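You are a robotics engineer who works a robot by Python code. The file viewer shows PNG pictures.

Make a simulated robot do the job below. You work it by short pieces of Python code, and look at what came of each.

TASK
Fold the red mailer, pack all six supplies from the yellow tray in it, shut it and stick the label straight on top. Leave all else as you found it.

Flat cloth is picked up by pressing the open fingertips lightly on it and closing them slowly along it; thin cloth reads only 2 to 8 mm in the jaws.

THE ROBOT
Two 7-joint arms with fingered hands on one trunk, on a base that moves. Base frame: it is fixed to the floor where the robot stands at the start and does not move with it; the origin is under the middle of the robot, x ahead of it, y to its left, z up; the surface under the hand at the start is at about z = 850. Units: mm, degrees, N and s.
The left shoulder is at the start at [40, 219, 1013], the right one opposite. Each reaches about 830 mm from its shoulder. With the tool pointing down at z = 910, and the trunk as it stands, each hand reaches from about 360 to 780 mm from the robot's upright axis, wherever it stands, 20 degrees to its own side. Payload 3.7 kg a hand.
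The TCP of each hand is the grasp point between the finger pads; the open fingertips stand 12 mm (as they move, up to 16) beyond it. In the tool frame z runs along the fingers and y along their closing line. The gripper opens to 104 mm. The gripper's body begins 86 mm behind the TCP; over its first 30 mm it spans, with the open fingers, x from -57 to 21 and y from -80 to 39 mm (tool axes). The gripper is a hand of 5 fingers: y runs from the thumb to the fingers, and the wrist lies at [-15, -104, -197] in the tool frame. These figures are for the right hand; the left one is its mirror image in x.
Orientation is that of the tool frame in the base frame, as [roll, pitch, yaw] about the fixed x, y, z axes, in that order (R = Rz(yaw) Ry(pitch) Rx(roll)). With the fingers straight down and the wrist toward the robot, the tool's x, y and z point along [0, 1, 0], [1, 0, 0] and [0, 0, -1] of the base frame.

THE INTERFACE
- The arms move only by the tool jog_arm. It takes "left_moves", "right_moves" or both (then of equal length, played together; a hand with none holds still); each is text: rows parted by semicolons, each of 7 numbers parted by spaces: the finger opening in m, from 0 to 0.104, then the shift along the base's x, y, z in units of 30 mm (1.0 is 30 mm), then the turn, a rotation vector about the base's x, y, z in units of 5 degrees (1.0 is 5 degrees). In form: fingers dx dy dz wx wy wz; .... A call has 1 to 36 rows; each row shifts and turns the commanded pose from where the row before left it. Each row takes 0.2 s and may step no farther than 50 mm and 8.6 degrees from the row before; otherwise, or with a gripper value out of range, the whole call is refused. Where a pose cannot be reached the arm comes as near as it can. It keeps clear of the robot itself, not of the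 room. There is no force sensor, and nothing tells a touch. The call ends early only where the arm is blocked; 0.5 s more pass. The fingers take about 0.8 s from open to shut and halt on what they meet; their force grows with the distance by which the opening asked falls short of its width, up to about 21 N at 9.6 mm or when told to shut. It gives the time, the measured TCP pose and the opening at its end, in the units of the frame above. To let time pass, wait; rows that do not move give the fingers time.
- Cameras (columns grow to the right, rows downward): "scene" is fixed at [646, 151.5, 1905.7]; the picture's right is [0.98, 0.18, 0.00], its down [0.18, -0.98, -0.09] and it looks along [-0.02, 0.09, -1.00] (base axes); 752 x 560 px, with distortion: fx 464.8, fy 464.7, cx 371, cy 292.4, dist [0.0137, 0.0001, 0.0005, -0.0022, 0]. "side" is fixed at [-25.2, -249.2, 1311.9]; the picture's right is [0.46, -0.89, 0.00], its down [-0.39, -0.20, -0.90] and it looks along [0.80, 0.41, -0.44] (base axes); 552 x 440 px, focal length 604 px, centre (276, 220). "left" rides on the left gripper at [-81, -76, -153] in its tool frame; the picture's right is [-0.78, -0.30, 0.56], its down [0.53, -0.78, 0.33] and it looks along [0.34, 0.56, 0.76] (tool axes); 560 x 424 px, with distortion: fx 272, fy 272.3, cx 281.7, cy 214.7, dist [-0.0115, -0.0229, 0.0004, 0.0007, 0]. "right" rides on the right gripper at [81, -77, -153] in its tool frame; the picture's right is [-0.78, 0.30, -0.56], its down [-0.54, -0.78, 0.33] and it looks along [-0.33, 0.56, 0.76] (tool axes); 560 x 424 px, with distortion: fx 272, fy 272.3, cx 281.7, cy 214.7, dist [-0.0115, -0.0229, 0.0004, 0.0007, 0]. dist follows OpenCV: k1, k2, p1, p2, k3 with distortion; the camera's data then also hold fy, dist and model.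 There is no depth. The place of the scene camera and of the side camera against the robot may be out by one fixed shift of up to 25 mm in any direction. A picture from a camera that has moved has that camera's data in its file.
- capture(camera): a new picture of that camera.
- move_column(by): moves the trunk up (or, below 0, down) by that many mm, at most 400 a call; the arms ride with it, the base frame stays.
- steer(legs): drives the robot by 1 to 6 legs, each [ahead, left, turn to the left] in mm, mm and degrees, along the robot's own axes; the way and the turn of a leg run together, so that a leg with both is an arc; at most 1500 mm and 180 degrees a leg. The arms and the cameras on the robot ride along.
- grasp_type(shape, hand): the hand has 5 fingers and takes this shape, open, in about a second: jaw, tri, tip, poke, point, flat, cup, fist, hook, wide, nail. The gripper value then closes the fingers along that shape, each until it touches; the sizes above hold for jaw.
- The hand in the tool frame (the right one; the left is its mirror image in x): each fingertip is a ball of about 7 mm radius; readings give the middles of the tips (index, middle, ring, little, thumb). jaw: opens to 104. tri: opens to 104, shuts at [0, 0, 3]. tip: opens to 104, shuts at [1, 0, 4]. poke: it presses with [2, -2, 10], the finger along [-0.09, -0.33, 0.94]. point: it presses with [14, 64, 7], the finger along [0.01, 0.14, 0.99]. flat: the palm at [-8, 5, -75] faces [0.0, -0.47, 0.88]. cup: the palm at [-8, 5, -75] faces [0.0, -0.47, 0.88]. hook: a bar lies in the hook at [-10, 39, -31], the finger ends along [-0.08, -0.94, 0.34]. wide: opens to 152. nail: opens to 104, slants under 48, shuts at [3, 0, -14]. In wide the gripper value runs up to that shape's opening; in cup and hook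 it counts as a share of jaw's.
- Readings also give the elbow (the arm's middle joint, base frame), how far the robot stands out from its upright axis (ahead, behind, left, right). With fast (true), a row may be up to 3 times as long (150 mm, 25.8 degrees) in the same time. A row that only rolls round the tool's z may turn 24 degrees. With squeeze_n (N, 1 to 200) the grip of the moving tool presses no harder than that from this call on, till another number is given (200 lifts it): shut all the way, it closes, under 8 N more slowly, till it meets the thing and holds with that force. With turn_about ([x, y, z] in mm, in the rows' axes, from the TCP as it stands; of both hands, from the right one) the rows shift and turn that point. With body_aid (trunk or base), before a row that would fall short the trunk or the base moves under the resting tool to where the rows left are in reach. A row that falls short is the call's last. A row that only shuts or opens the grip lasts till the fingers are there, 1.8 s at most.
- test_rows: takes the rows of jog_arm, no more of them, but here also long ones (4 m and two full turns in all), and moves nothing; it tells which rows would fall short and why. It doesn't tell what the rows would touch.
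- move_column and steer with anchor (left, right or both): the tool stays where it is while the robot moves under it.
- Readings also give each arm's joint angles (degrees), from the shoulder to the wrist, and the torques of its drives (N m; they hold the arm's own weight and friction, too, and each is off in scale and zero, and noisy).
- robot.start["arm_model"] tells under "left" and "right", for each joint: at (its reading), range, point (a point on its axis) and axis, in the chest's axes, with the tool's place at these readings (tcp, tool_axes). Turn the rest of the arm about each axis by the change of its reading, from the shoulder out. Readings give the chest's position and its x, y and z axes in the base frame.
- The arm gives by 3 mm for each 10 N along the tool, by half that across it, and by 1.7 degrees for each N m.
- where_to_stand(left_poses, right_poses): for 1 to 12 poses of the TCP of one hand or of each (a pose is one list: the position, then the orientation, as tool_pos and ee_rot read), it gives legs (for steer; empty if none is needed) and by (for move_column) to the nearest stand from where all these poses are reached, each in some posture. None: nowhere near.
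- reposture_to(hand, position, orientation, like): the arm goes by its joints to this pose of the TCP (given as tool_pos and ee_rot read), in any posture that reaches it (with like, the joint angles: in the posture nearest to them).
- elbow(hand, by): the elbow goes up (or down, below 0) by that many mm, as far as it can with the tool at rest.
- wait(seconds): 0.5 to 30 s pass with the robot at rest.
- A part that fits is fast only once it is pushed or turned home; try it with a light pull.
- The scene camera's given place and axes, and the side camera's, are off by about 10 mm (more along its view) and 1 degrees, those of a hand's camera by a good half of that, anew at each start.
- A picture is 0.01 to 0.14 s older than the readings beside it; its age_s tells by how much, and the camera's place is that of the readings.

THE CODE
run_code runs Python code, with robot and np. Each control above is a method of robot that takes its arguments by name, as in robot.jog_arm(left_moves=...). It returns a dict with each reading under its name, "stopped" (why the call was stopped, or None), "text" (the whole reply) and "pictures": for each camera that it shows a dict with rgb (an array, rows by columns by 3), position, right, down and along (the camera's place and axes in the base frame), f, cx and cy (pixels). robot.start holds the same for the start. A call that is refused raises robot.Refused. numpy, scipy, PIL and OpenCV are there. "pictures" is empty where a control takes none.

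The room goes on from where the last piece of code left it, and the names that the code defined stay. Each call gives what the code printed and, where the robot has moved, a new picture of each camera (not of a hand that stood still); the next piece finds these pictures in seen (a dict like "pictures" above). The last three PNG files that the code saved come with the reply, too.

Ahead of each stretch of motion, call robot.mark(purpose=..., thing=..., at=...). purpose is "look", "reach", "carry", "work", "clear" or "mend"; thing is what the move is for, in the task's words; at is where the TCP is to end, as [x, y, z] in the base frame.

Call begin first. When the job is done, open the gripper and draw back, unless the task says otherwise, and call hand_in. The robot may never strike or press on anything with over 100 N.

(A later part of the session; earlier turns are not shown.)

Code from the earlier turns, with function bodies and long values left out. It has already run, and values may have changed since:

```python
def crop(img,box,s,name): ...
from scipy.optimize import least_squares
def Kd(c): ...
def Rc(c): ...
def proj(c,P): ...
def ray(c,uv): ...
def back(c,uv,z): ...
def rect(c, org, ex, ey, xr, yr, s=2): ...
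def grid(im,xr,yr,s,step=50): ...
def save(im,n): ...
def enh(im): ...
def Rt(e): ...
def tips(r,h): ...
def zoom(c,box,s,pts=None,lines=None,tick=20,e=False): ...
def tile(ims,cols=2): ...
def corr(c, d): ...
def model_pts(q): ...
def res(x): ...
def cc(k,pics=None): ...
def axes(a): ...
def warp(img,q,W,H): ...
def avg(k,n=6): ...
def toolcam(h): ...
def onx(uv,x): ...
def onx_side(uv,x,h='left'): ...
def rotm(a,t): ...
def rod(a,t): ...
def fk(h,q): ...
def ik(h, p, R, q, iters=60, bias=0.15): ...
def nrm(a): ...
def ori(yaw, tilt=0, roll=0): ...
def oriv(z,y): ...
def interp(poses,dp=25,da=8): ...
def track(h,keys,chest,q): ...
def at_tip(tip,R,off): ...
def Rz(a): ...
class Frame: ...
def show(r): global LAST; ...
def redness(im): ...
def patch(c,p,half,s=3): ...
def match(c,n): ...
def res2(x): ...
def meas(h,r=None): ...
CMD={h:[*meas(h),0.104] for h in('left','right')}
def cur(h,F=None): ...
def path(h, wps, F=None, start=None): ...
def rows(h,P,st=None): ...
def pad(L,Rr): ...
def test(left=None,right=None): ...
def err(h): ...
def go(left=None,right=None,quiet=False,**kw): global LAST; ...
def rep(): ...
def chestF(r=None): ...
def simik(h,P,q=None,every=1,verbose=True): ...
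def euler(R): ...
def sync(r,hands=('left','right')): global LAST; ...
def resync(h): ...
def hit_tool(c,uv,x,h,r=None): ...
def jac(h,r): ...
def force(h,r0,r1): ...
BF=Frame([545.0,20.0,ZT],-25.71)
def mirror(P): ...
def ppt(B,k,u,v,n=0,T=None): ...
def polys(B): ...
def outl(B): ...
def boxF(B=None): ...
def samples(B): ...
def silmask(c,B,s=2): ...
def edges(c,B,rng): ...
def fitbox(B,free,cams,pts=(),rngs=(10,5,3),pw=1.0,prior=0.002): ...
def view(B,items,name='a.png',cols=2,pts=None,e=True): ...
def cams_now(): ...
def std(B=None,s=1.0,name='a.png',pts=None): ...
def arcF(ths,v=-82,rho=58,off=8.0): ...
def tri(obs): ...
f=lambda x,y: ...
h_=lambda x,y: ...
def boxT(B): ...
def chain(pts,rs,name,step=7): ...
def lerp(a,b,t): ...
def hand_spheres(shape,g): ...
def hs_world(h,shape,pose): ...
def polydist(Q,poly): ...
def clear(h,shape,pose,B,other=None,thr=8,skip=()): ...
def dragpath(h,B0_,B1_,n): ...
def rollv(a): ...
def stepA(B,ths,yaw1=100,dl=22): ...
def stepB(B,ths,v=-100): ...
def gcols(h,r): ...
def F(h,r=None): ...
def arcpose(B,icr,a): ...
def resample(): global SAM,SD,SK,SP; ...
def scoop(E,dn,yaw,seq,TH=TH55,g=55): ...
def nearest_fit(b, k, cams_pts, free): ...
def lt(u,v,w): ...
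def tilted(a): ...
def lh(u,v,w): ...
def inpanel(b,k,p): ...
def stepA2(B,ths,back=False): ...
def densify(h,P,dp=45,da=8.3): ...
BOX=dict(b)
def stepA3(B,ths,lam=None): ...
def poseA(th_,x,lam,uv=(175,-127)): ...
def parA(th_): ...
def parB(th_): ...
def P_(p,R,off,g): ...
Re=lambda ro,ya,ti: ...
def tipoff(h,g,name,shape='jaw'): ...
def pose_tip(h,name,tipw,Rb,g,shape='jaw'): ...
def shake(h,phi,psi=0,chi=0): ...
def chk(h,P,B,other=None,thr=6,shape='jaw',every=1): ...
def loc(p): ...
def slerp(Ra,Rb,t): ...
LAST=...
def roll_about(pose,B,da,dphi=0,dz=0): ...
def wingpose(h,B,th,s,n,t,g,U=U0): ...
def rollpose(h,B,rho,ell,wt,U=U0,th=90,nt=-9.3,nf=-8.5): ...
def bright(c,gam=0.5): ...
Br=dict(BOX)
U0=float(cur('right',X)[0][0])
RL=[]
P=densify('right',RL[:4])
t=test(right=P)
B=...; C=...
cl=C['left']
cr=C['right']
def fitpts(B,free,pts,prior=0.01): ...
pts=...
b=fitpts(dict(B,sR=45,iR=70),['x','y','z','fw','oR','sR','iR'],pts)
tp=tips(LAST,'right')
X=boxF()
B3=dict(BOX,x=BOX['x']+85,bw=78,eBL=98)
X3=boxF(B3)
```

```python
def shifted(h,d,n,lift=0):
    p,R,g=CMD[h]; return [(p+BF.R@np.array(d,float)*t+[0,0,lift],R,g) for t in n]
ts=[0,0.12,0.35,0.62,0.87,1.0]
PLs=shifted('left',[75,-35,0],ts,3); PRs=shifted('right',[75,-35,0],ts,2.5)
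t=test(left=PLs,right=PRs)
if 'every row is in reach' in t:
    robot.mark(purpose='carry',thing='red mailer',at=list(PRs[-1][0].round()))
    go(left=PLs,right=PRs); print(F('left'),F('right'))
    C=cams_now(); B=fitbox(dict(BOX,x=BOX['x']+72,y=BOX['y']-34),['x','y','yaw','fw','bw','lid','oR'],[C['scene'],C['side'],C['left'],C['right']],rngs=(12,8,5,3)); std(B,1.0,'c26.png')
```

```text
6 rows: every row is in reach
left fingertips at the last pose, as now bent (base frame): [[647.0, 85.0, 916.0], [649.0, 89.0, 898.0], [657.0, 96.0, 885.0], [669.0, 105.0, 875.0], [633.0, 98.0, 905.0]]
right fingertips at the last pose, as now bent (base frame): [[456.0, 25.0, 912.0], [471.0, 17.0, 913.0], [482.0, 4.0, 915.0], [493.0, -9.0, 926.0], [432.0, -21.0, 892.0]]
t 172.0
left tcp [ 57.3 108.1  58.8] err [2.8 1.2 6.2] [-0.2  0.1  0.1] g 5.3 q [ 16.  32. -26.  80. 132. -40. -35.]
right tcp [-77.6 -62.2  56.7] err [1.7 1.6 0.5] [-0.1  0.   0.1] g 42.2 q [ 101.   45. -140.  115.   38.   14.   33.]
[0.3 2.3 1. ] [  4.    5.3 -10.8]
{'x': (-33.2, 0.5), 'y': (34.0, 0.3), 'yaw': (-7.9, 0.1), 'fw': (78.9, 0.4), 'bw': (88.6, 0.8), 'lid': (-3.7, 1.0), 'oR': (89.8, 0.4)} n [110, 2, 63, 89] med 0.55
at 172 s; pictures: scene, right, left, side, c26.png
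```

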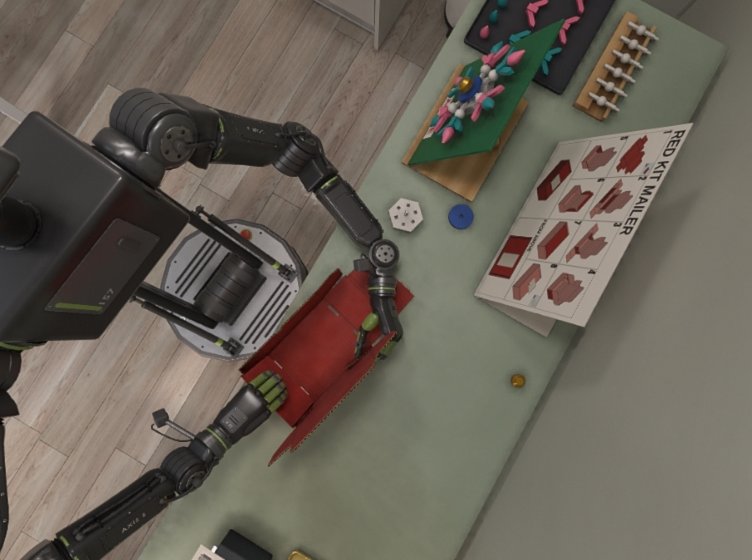

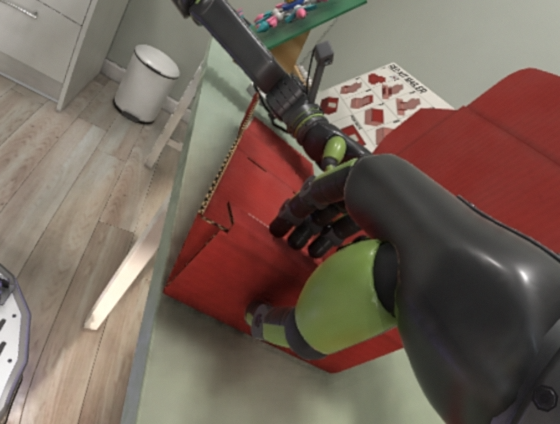

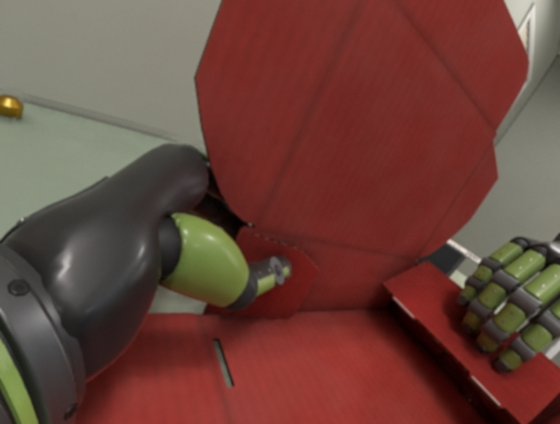

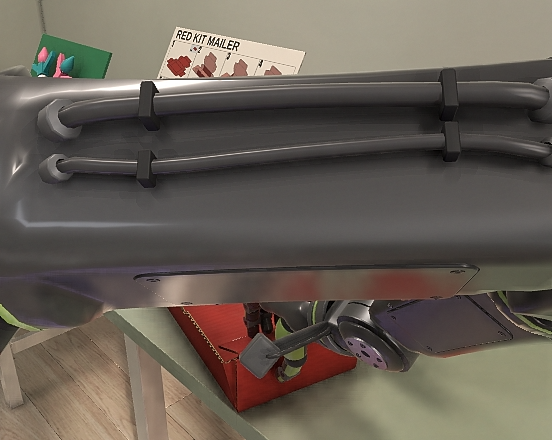

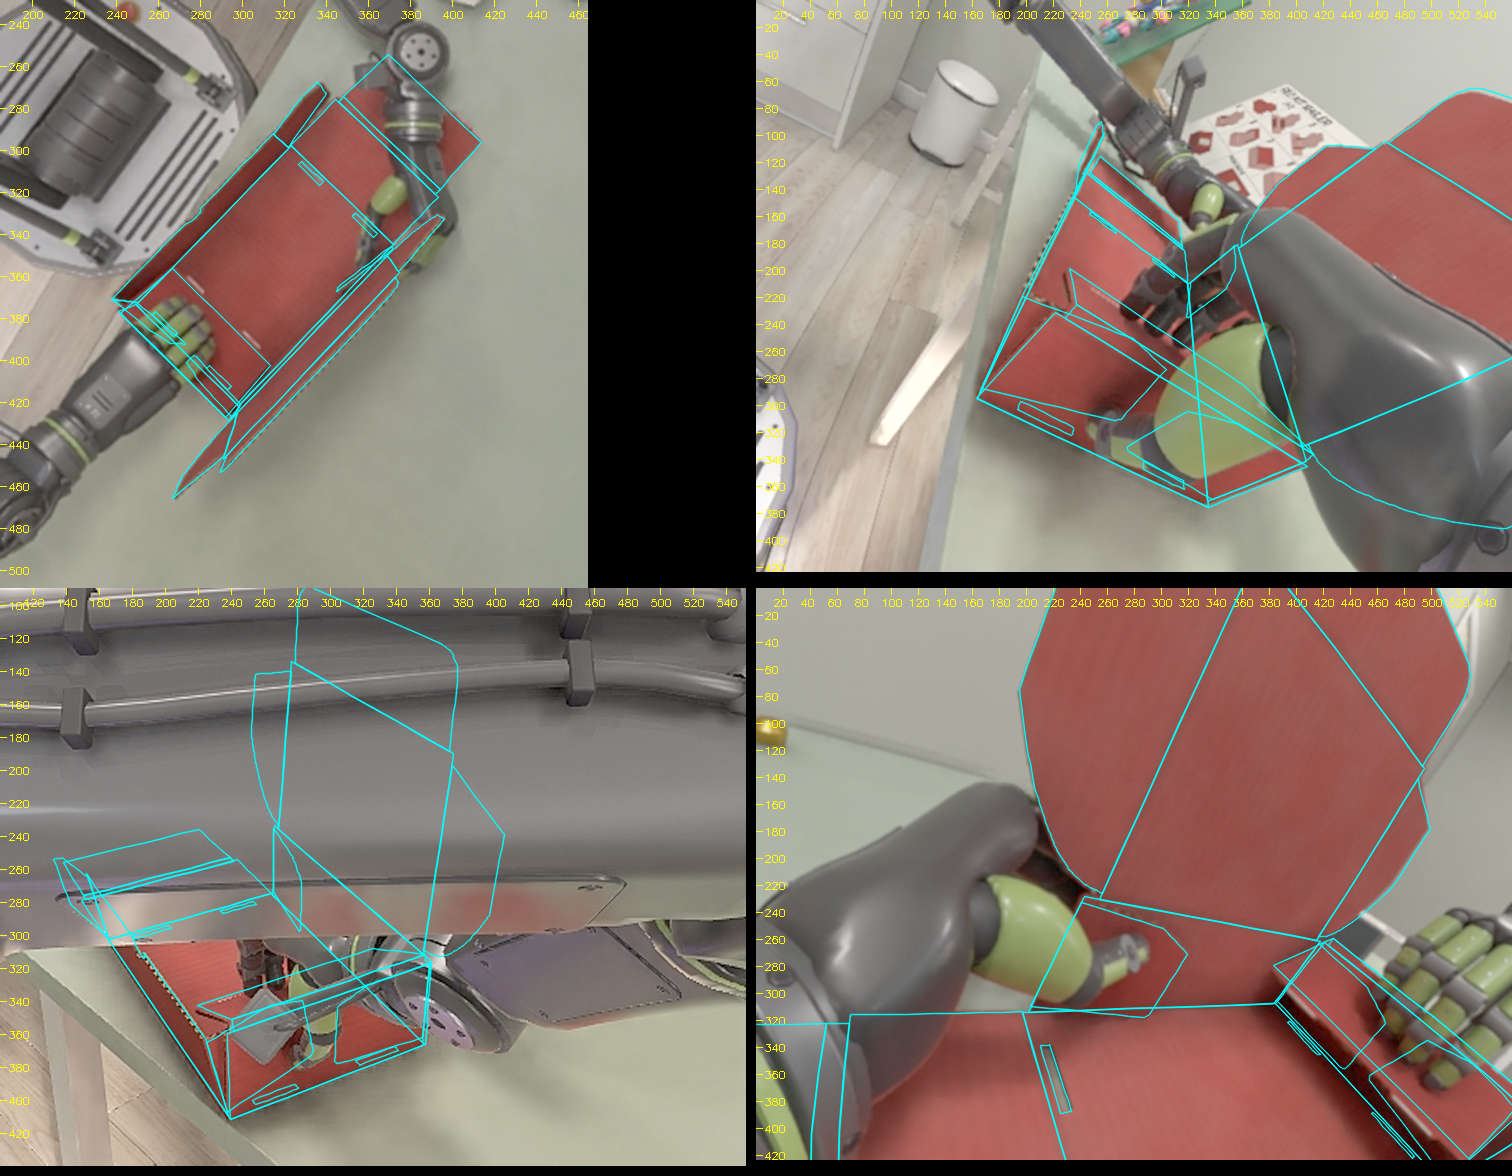

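```python
BOX.update({k:B[k] for k in ('x','y','yaw','fw')}); BOX.update(bw=87,lid=-2); X=boxF(); Bn=dict(BOX)
RH=('right','jaw',(*meas('right'),0.042))
cL=cur('left',X); print(cL[0].round(1),cL[1].round(2))
steps=[(85,150,50,38,-9,17,15,0,26),(82,125,49,42,-9,18,12,0,52),(80,100,48,46,-9,18,10,0,72),(79,78,48,48,-10,20,8,0,76)]
PL=[];BL=[]
for bw,e,hh,s,n,phi,psi,chi,g in steps:
    b=dict(Bn,bw=bw,eBL=max(e,98)); th=ppt(dict(b,eBL=e),'eBL',77.2+hh,115.7+s,n); PL.append(pose_tip('left','thtip',th,shake('left',phi,psi,chi),g)); BL.append(b)
chk('left',PL,BL,RH)
Bq=dict(Bn,bw=78,eBL=98); e0=loc(PL[-1]); print(e0[0])
Rw=ori(0,8,-8)
PT=path('left',[([62,172,72],slerp(e0[1],Rw,0.12),80,35),([10,175,105],slerp(e0[1],Rw,0.5),92,35),([-26,112,122],Rw,104,35)],X,start=e0)
chk('left',PT,Bq,RH,thr=12); print(len(PT))
P=densify('left',PL+PT); t=test(left=P)
if 'every row is in reach' in t:
    robot.mark(purpose='reach',thing='front wall and back left ear of the red mailer',at=list(P[-1][0].round()))
    go(left=P)
    LAST=robot.grasp_type(shape='wide',hand='left'); rep(); print(np.array(LAST['left_fingertips']),F('right'))
    C=cams_now(); B=fitbox(Bq,['x','y','yaw','fw','bw','lid','oR','eBL','eFL'],[C['scene'],C['side'],C['left'],C['right']],rngs=(12,8,5,3)); std(B,1.0,'c27.png')
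```

```text
[76.8 84.2 52.6] [[ 0.31  0.94  0.14]
 [ 0.3   0.04 -0.95]
 [-0.9   0.34 -0.27]]
  left 0 [74. 90. 60.] {'bw': (1, 'ixtip'), 'lid': (1, 'ixtip'), 'eBL': (0, 'thtip'), 'dL': (2, 'ix0')}
  left 1 [ 77. 102.  63.] {'eBL': (0, 'thtip'), 'dL': (5, 'ix0')}
  left 2 [ 82. 119.  65.] {'eBL': (0, 'thtip'), 'hex': (4, 'wristm')}
  left 3 [ 87. 138.  64.] {'hex': (2, 'wristm')}
[ 87.24 138.09  64.46]
9
13 rows: every row is in reach
left fingertips at the last pose, as now bent (base frame): [[577.0, 163.0, 977.0], [580.0, 181.0, 973.0], [588.0, 196.0, 976.0], [599.0, 208.0, 984.0], [562.0, 179.0, 974.0]]
t 175.1
left tcp [-41.5 150.4 127.1] err [2.1 1.9 5.1] [-0.3 -0.2  0.5] g 96.9 q [ 46.  57. -58. 139.  32. -76.  69.]
right tcp [-78.  -62.4  55.8] err [ 1.3  1.3 -0.4] [-0.1  0.   0.1] g 42.7 q [ 100.   45. -140.  115.   38.   14.   33.]
t 176.0
left tcp [-43.1 151.1 127.5] err [0.4 2.6 5.5] [-0.3 -0.2  0.3] g 149.6 q [ 46.  57. -58. 138.  32. -76.  69.]
right tcp [-80.4 -62.4  57.1] err [-1.1  1.4  0.9] [-0.2  0.1  0.3] g 43.8 q [ 100.   45. -140.  115.   38.   14.   33.]
[[ -5.9  82.6 -12.6]
 [  9.9  82.  -11.5]
 [ 29.2  81.7 -16.2]
 [ 45.6  75.  -35.9]
 [  0.  -83.4 -14.3]] [ 4.2  5.3 -9.7]
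{'x': (-35.7, 0.3), 'y': (36.8, 0.3), 'yaw': (-5.5, 0.1), 'fw': (79.6, 0.3), 'bw': (81.4, 0.5), 'lid': (-2.6, 0.7), 'oR': (88.8, 0.4), 'eBL': (105.1, 0.8), 'eFL': (-5.4, 0.5)} n [137, 1, 79, 97] med 0.33
at 176 s; pictures: scene, left, side, c27.png
```

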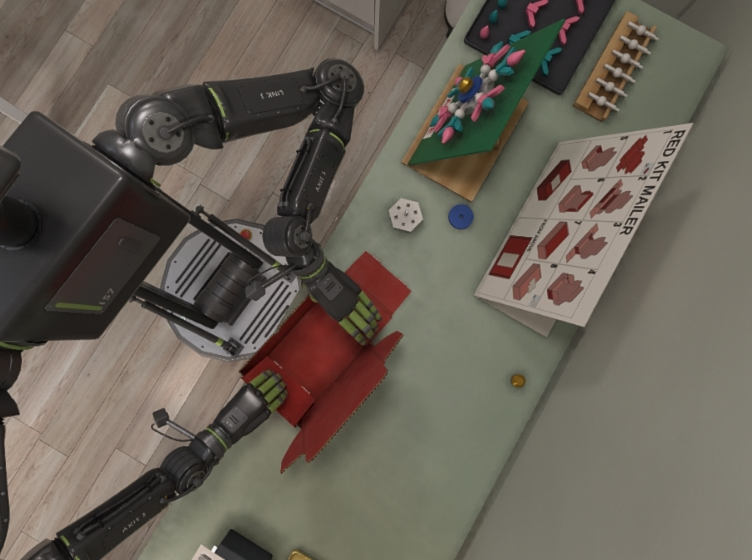

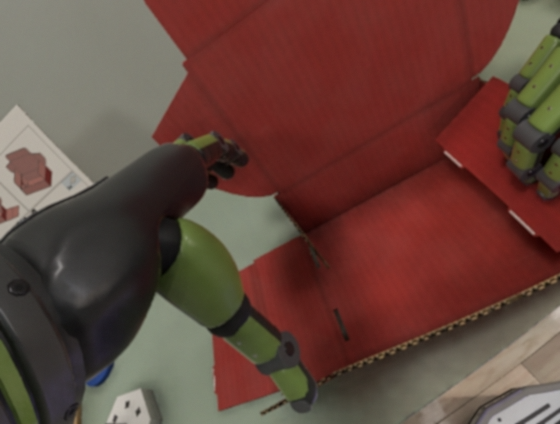

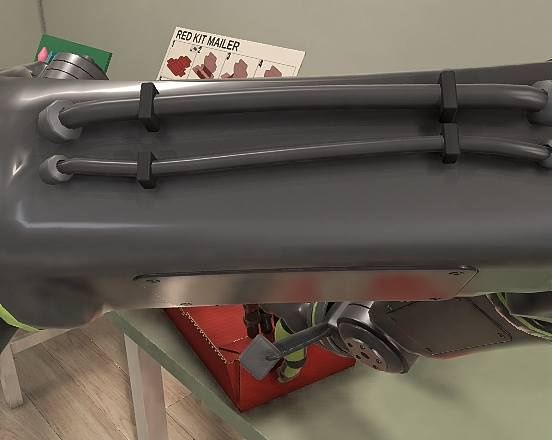

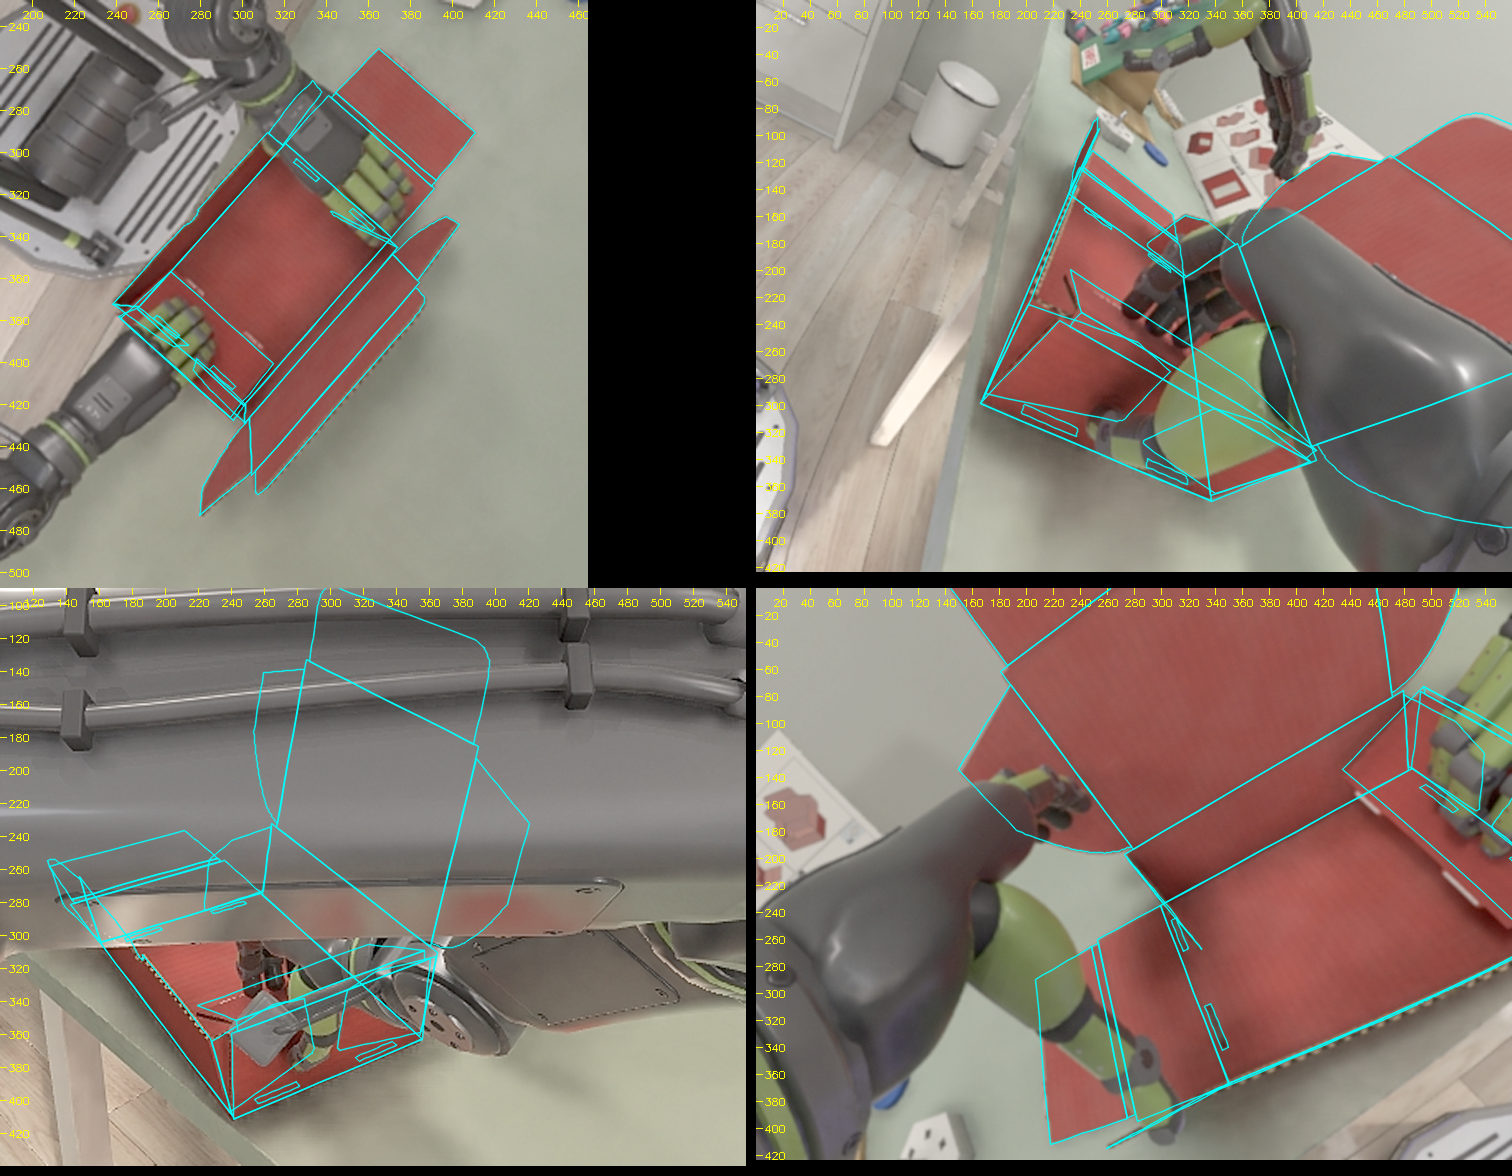

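```python
BOX.update({k:B[k] for k in ('x','y','yaw','fw','eBL','eFL')}); BOX.update(bw=80.5,lid=-1.5,oR=89); X=boxF(); Bn=dict(BOX)
CMD['left']=[*meas('left'),0.152]
def span_pose(fing,thumb,groove=np.array([2.,82.3,-12.]),th=np.array([0,-83.4,-14.3]),roll=-5):
    d=np.array(fing)-np.array(thumb); yaw=np.degrees(np.arctan2(d[1],d[0])); tl=np.degrees(np.arctan2(d[2],np.hypot(d[0],d[1])))
    return ori(yaw,tl,roll),np.linalg.norm(d)
fe=X.l(ppt(Bn,'eBL',77.2+65.3,115.7+36,0))+[0,0,3]; tb=X.l(ppt(Bn,'fw',-77.2-55,102,-14))
R,sp=span_pose(fe,tb); print(fe.round(1),tb.round(1),sp)
g=sp-14; gro=np.array([2,sp/2,-10.])
p=fe+[0,0,14]-R@gro
P=path('left',[(p,R,g,16)],X); t=test(left=P); print(p)
if 'every row is in reach' in t:
    robot.mark(purpose='reach',thing='front wall and back left ear of the red mailer',at=list(P[-1][0].round()))
    go(left=P); print(np.array(LAST['left_fingertips'])); print(X.l(tips(LAST,'left')).round(1))
    C=cams_now(); B=fitbox(Bn,['x','y','yaw','fw','bw','lid','oR','eBL'],[C['scene'],C['left'],C['right']],rngs=(6,4,3)); std(B,1.0,'c28.png')
```

```text
[ 53.7 106.3  74.6] [-100.9  102.    53.1] 156.15470629104746
4 rows: every row is in reach
left fingertips at the last pose, as now bent (base frame): [[630.0, 122.0, 945.0], [639.0, 136.0, 941.0], [647.0, 151.0, 944.0], [649.0, 173.0, 961.0], [490.0, 207.0, 921.0]]
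[-22.11 100.4   68.2 ]
t 177.4
left tcp [-46.  138.8  68.7] err [ 2.1 -0.1  0.5] [ 0.2  0.1 -0.3] g 143.7 q [ 39.  50. -64. 135.  17. -80.  72.]
right tcp [-80.1 -62.6  57. ] err [-0.8  1.1  0.8] [-0.2  0.1  0.1] g 44.0 q [ 100.   45. -140.  114.   38.   14.   33.]
[[ -6.   75.6  -8.6]
 [ 10.8  77.1  -8.8]
 [ 27.1  74.5 -10. ]
 [ 43.1  69.9 -28.3]
 [  0.5 -78.1  -9.7]]
[[ 53.8  97.8  87.9]
 [ 54.8 114.6  86.9]
 [ 51.7 130.9  86.4]
 [ 44.3 148.1 102.5]
 [-98.7  99.1  67.7]]
{'x': (-34.3, 0.3), 'y': (35.3, 0.2), 'yaw': (-6.6, 0.1), 'fw': (80.2, 0.4), 'bw': (81.0, 0.5), 'lid': (-2.0, 0.8), 'oR': (88.2, 0.4), 'eBL': (105.0, 0.6)} n [164, 58, 87] med 0.28
at 177 s; pictures: scene, left, side, c28.png
```

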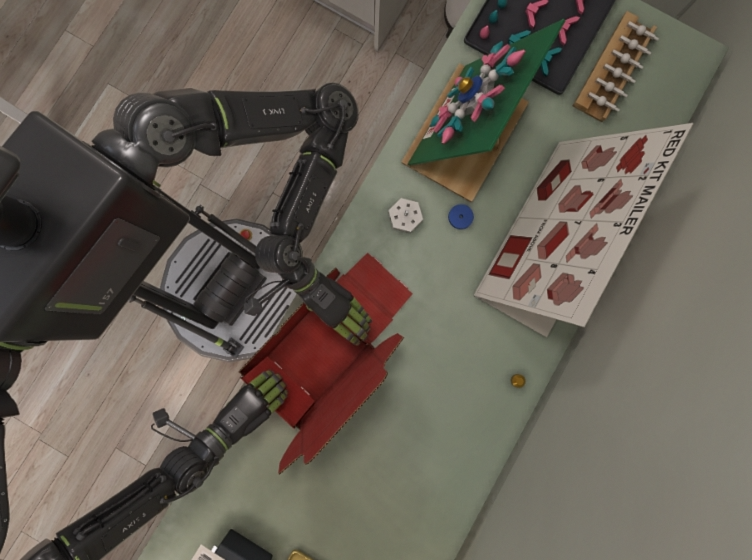

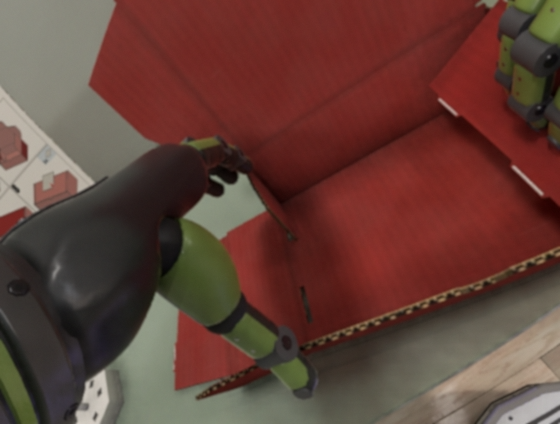

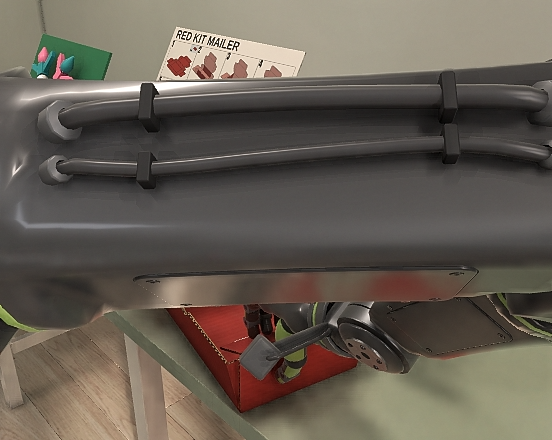

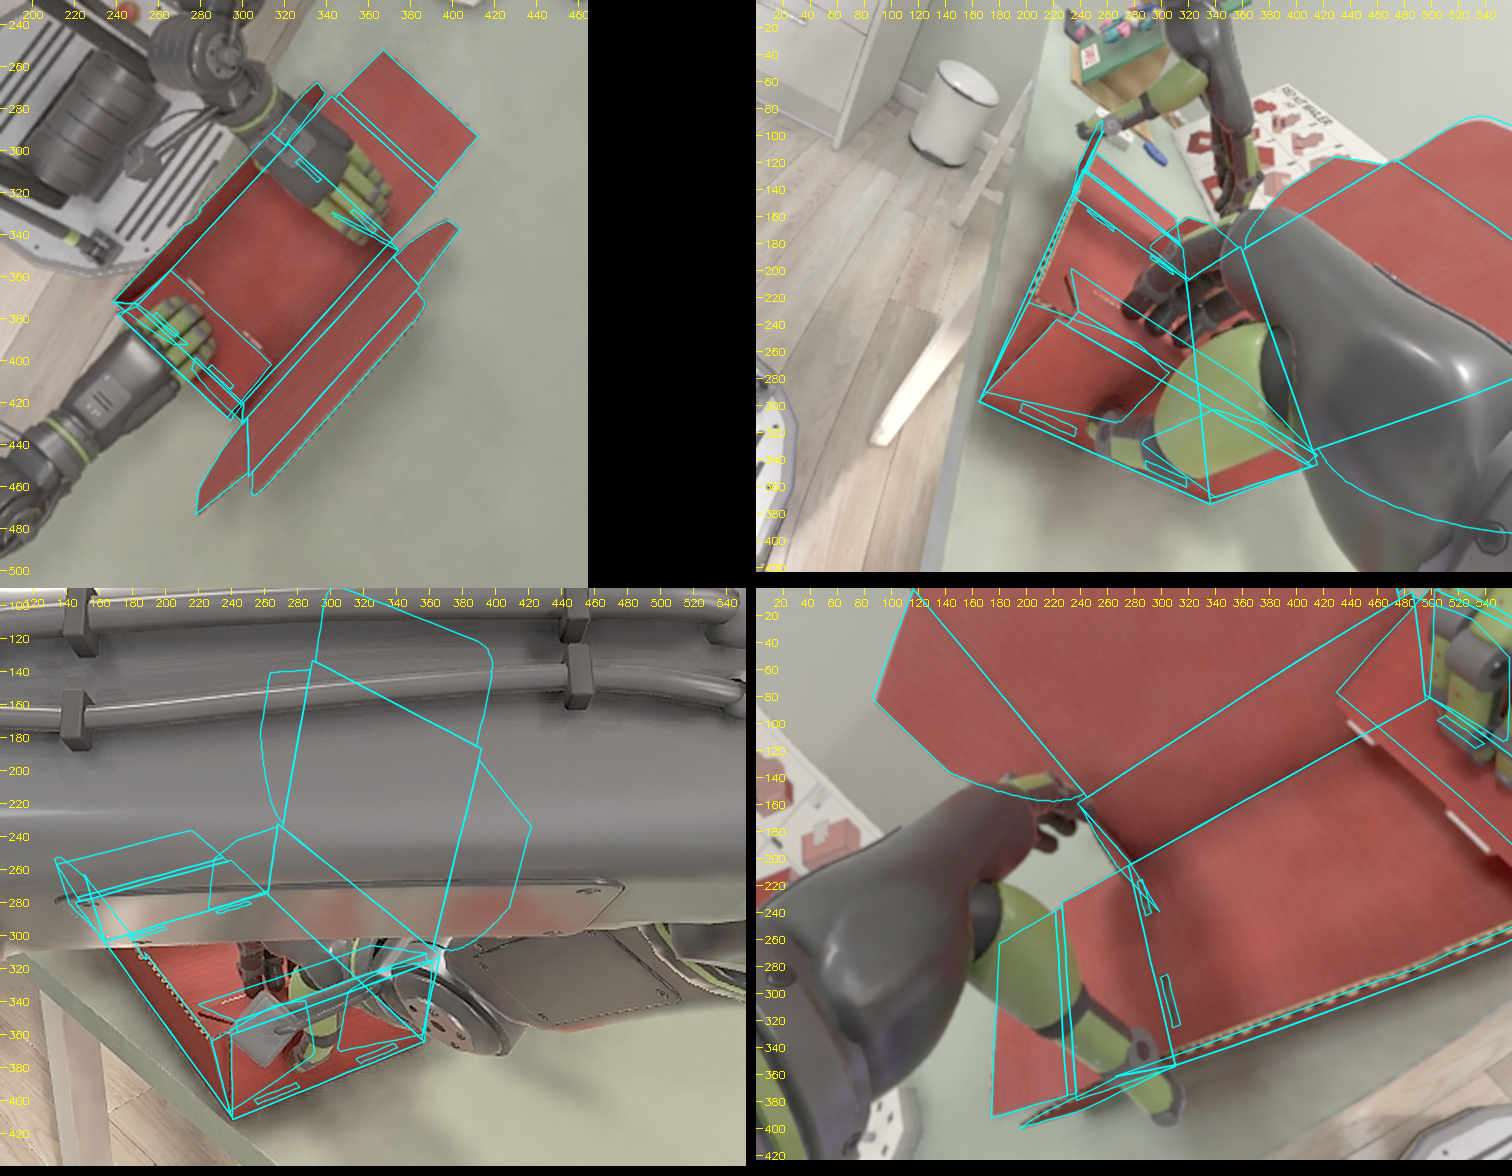

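```python
BOX.update({k:B[k] for k in ('x','y','yaw','fw','bw','eBL')}); X=boxF(); Bn=dict(BOX)
def wide_pose(fe,tb):
    R,sp=span_pose(fe,tb); hs=sp/2; z=np.interp(hs,[59.5,64,70,76.5,82.7],[3.5,0.5,-4,-9,-13])
    return X.w(np.array(fe)-R@np.array([2.4,hs-0.7,z])),X.R@R,(sp-13)/1000
PL=[]
for bw,fw,s,dz,nt in [(81,80,36,9,-14),(81,80,36,3,-13),(83,82.5,37,2.5,-9.5),(86,86,38,2,-9),(89,89.5,39,1.5,-8.7)]:
    b=dict(Bn,bw=bw,fw=fw); fe=X.l(ppt(b,'eBL',77.2+65.3,115.7+s,0))+[0,0,dz]; tb=X.l(ppt(b,'fw',-77.2-55,102,nt)); PL.append(wide_pose(fe,tb)); print(fe.round(1),tb.round(1),X.l(PL[-1][0]).round(1),PL[-1][2].round(3))
pr,Rr,gr=CMD['right']; PRu=[(pr+[0,0,z],Rr,gr) for z in (0,2.5,5,5,5)]
t=test(left=PL,right=PRu)
if 'every row is in reach' in t:
    robot.mark(purpose='work',thing='front and back walls of the red mailer',at=list(PL[-1][0].round()))
    go(left=PL,right=PRu); print(np.array(LAST['left_fingertips'])); print(X.l(tips(LAST,'left')).round(1),F('left'),F('right'))
    C=cams_now(); B=fitbox(dict(Bn,bw=88,fw=88,sR=25,iR=85),['x','y','yaw','fw','bw','lid','oR','eBL'],[C['scene'],C['left'],C['right']],rngs=(10,6,4,3)); std(B,1.0,'c29.png')
```

```text
[ 53.1 106.4  80.4] [-100.5  102.    53.2] [-21.2  99.8  57.4] 0.143
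[ 53.1 106.4  74.4] [-99.6 102.   53.4] [-21.2 100.1  55. ] 0.141
[ 49.7 106.1  73.2] [-93.8 102.   54.8] [-20.5 100.4  58.6] 0.132
[ 45.1 105.9  71.2] [-90.  102.   55.7] [-21.4 100.7  61.3] 0.123
[ 40.7 105.6  68.9] [-86.4 102.   56.4] [-22.1 100.9  63.6] 0.115
5 rows: every row is in reach
left fingertips at the last pose, as now bent (base frame): [[628.0, 120.0, 931.0], [638.0, 134.0, 930.0], [643.0, 149.0, 928.0], [646.0, 168.0, 945.0], [499.0, 203.0, 916.0]]
right fingertips at the last pose, as now bent (base frame): [[456.0, 24.0, 917.0], [470.0, 15.0, 916.0], [483.0, 5.0, 920.0], [495.0, -6.0, 932.0], [430.0, -24.0, 896.0]]
t 179.7
left tcp [-43.1 137.1  63.6] err [ 1.5 -1.1  0. ] [ 0.1  0.  -0.3] g 108.6 q [ 40.  50. -64. 133.  20. -79.  70.]
right tcp [-79.8 -62.3  61.5] err [-0.5  1.5  0.3] [-0.2  0.1  0.1] g 42.3 q [ 101.   45. -141.  115.   38.   14.   33.]
[[ -6.4  55.8   1.6]
 [ 10.8  60.    2. ]
 [ 27.   58.3   0.2]
 [ 42.9  56.9 -19.4]
 [  0.1 -56.9  -0.4]]
[[ 35.3  95.3  68. ]
 [ 39.1 112.5  66.5]
 [ 36.9 128.7  66.8]
 [ 33.2 146.2  84.7]
 [-77.2  98.4  58.5]] [ 2.4 -1.3 -0.3] [ 3.5  5.7 -8.8]
{'x': (-26.2, 0.2), 'y': (30.6, 0.3), 'yaw': (-11.4, 0.1), 'fw': (84.8, 0.7), 'bw': (80.6, 0.6), 'lid': (5.9, 1.9), 'oR': (88.2, 0.4), 'eBL': (97.8, 1.9)} n [140, 32, 114] med 0.39
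at 180 s; pictures: scene, right, left, side, c29.png
```

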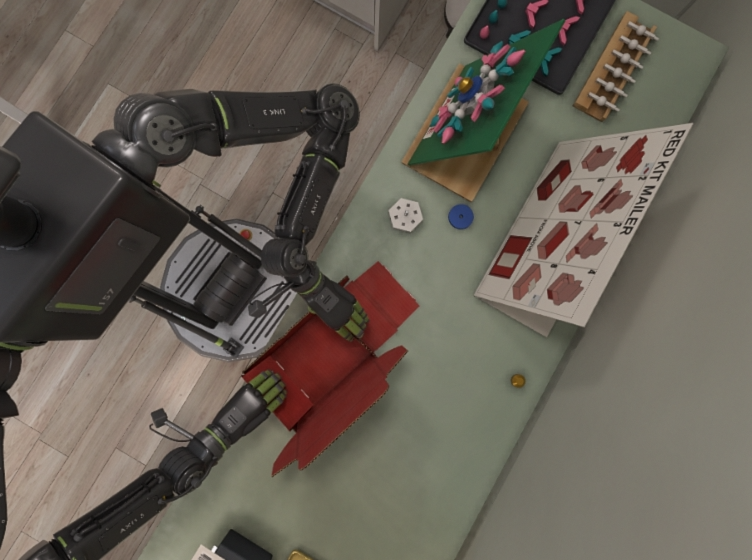

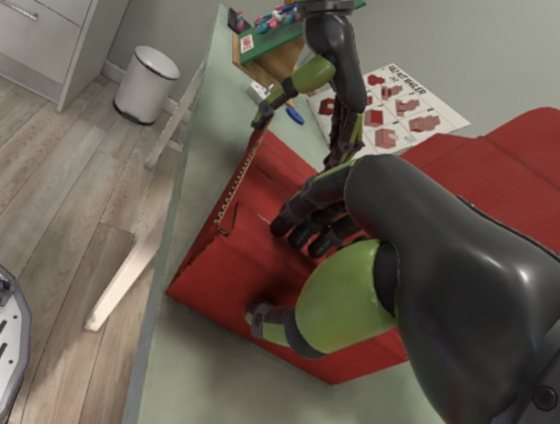

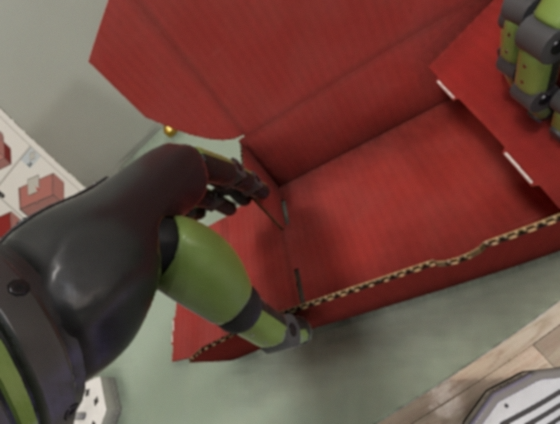

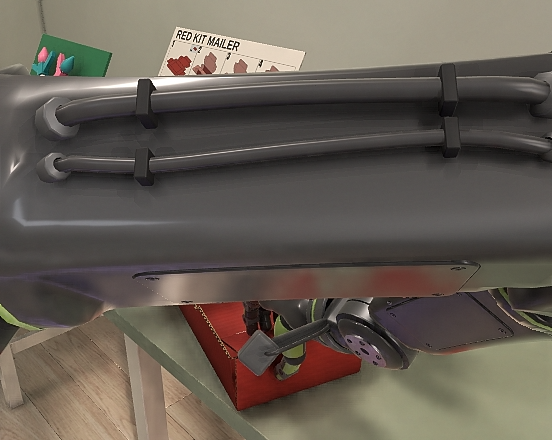

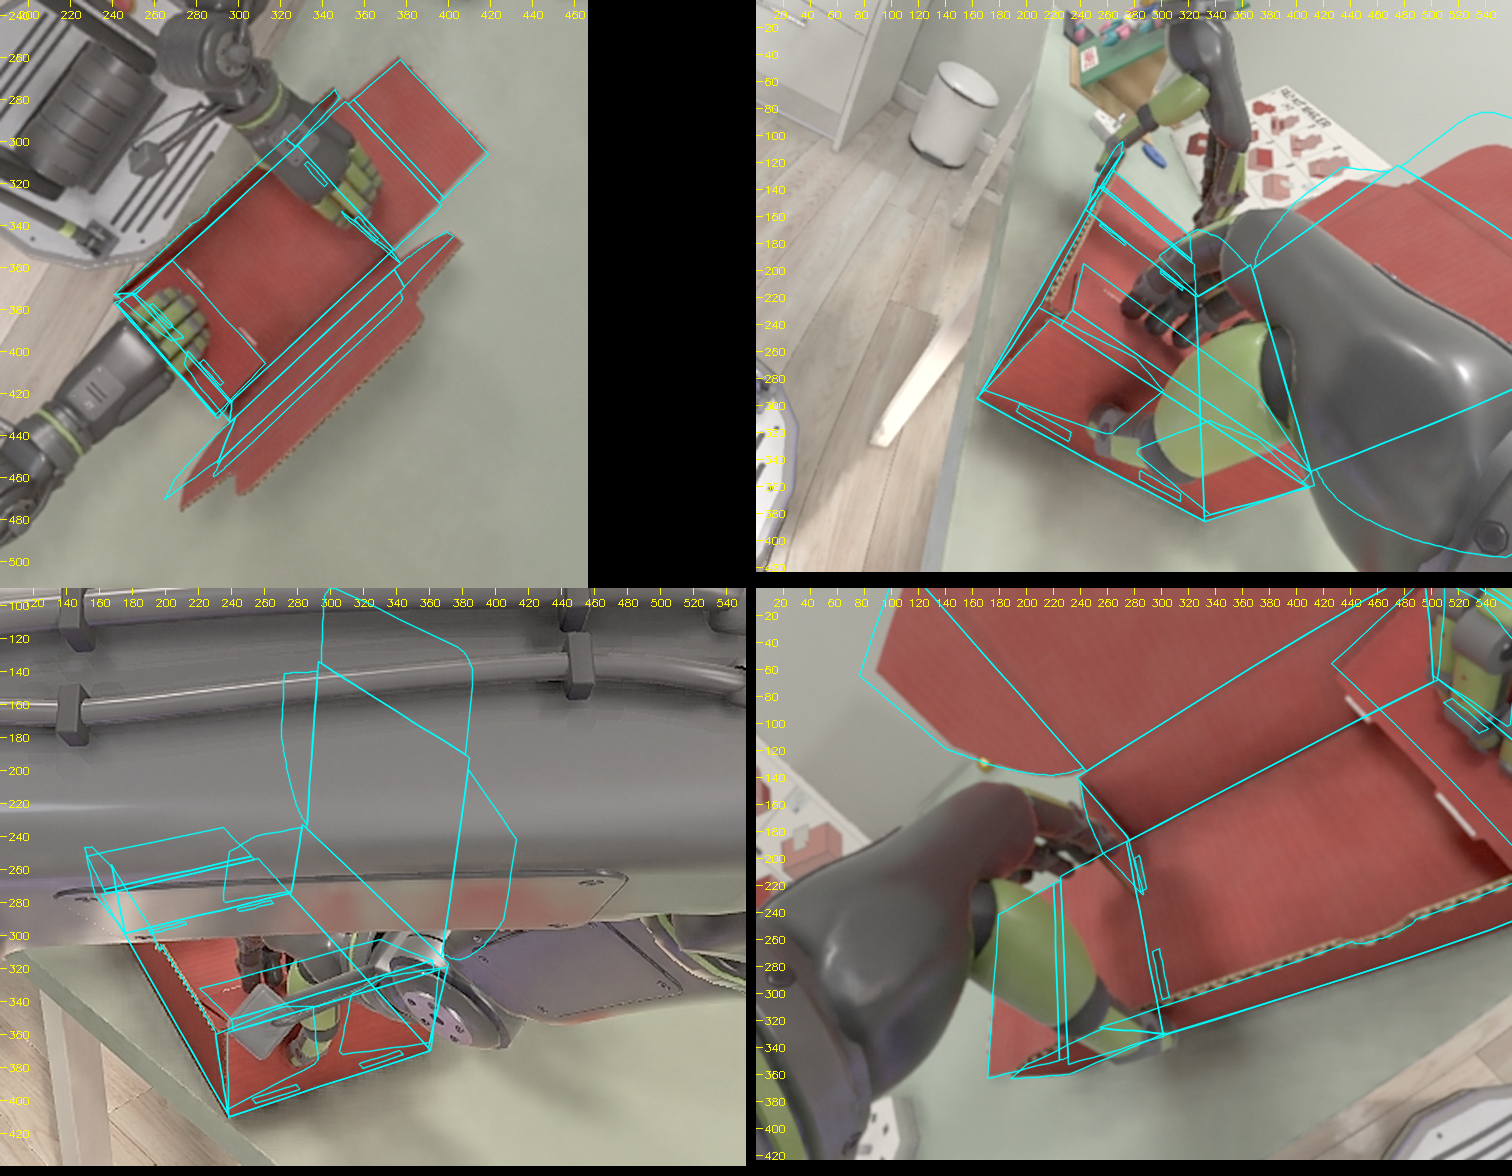

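```python
B=fitbox(dict(B,lid=-2,bw=80),['x','y','yaw','fw','bw','lid','oR','eBL'],[C['scene'],C['left'],C['right']],rngs=(6,4,3))
tp=tips(LAST,'left'); print([inpanel(B,'eBL',t_) for t_ in tp[:4]],inpanel(B,'fw',tp[4]))
tr=tips(LAST,'right'); print([inpanel(B,'iR',t_) for t_ in tr[:3]],inpanel(B,'oR',tr[4]))
view(None,[(bright(C['left'],0.6),(190,120,330,250),5.5),(bright(C['right'],0.6),(160,160,300,300),5.1)],'c30.png',e=False,pts=list(tp))
```

```text
{'x': (-26.3, 0.2), 'y': (30.7, 0.2), 'yaw': (-11.4, 0.1), 'fw': (85.4, 1.0), 'bw': (81.0, 0.5), 'lid': (-2.2, 0.8), 'oR': (88.0, 0.3), 'eBL': (98.3, 1.9)} n [164, 45, 138] med 0.48
[array([133.7, 185.4,   4.8]), array([132.6, 180.3, -12.1]), array([132.3, 181.6, -28.5]), array([149.2, 186.9, -46.5])] [-135.3   94.6  -12. ]
[array([ -41.7, -243.1,   -3.1]), array([ -24.1, -243.9,   -5.2]), array([  -9.1, -242.4,   -7.2])] [ -32.7 -165.7   -6.5]
at 180 s; pictures: c30.png
```

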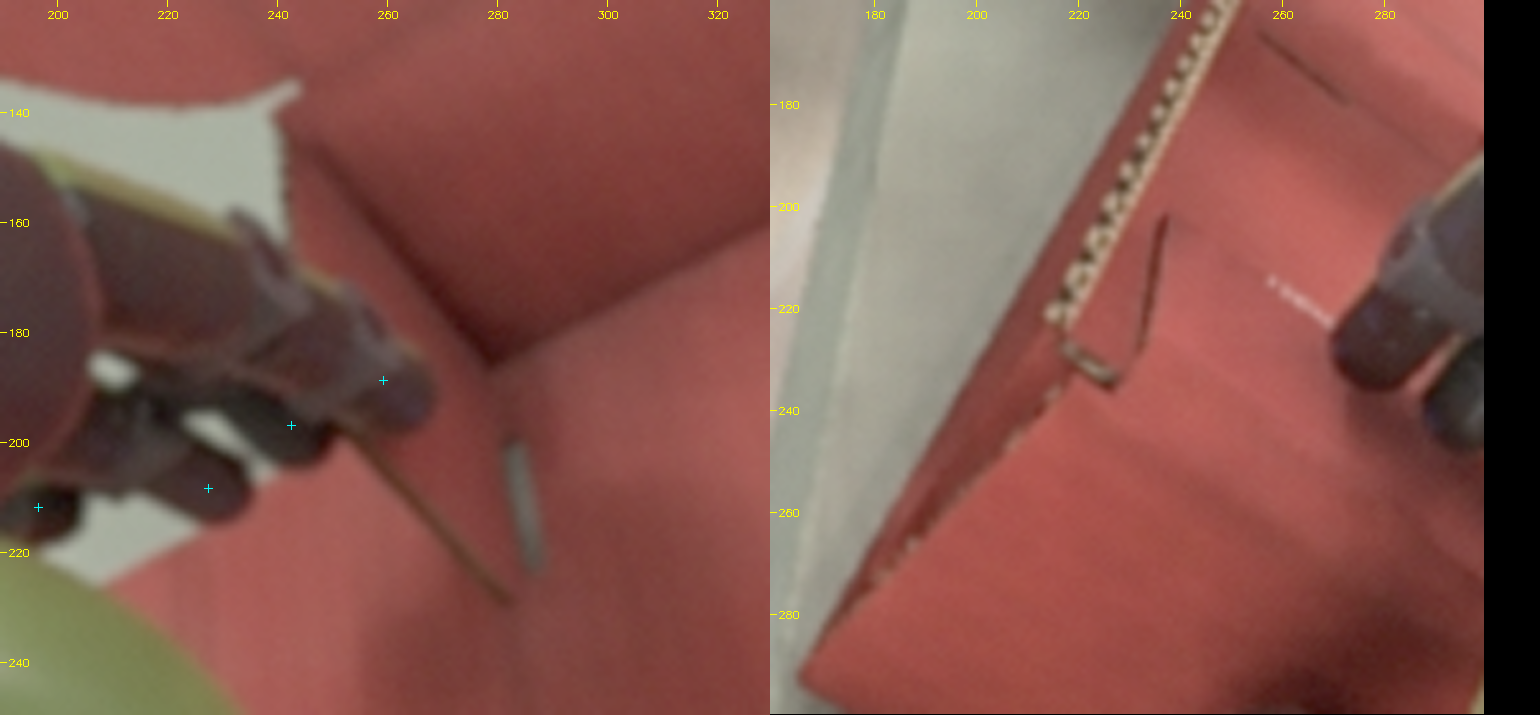

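```python
BOX.update({k:B[k] for k in ('x','y','yaw','fw','bw','lid','oR','eBL','sR','iR')}); X=boxF(); Bn=dict(BOX)
pl,Rl,gl=CMD['left']; thb=tips(LAST,'left')[4]
def turn_about(pose,c,axis,deg,d=(0,0,0)):
    p,R,g=pose; Q=rod(np.array(axis,float),np.radians(deg)); return (c+Q@(p-c)+np.array(d,float),Q@R,g)
PL=[turn_about(CMD['left'],thb,X.R[:,1],a,X.R@np.array([du,0,dz])) for a,du,dz in ((2,0.3,-1),(4,0.6,-2),(5.5,1,-3))]
print([X.l(p[0]+p[1]@np.array([2,58,2])).round(1) for p in PL])
t=test(left=PL)
if 'every row is in reach' in t:
    robot.mark(purpose='work',thing='back wall of the red mailer',at=list(PL[-1][0].round()))
    go(left=PL); print(F('left'),F('right'))
    C=cams_now(); B=fitbox(dict(Bn,bw=86),['x','y','yaw','fw','bw','lid','oR','eBL'],[C['scene'],C['left'],C['right']],rngs=(12,8,4,3)); std(B,1.0,'c31.png')
    tp=tips(LAST,'left'); print([inpanel(B,'eBL',t_) for t_ in tp[:4]],inpanel(B,'fw',tp[4]))
```

```text
[array([ 18.7, 110.5,  62.2]), array([ 19.1, 110.5,  57.3]), array([ 19.5, 110.5,  53.3])]
3 rows: every row is in reach
left fingertips at the last pose, as now bent (base frame): [[610.0, 129.0, 903.0], [622.0, 142.0, 903.0], [630.0, 156.0, 904.0], [638.0, 171.0, 922.0], [522.0, 189.0, 905.0]]
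t 181.0
left tcp [-40.8 138.   54.7] err [ 2.6  0.  -0.6] [ 0.4 -0.1 -0.2] g 111.1 q [ 43.  48. -64. 130.  27. -81.  68.]
right tcp [-79.7 -62.2  61.4] err [-0.4  1.5  0.2] [-0.1  0.2  0.3] g 43.7 q [ 101.   45. -141.  115.   38.   14.   33.]
[ 0.7 -0.1  0.2] [ 2.2  4.  -7. ]
{'x': (-24.8, 0.3), 'y': (30.7, 0.3), 'yaw': (-12.1, 0.1), 'fw': (79.6, 0.5), 'bw': (82.9, 0.6), 'lid': (-4.6, 0.8), 'oR': (87.2, 0.4), 'eBL': (93.6, 1.4)} n [169, 46, 74] med 0.31
[array([122.5, 176. ,   8.3]), array([121.9, 175. ,  -8.4]), array([124.5, 175.8, -24.5]), array([143. , 181.4, -42. ])] [-134.9   94.1  -14.5]
at 181 s; pictures: scene, left, side, c31.png
```

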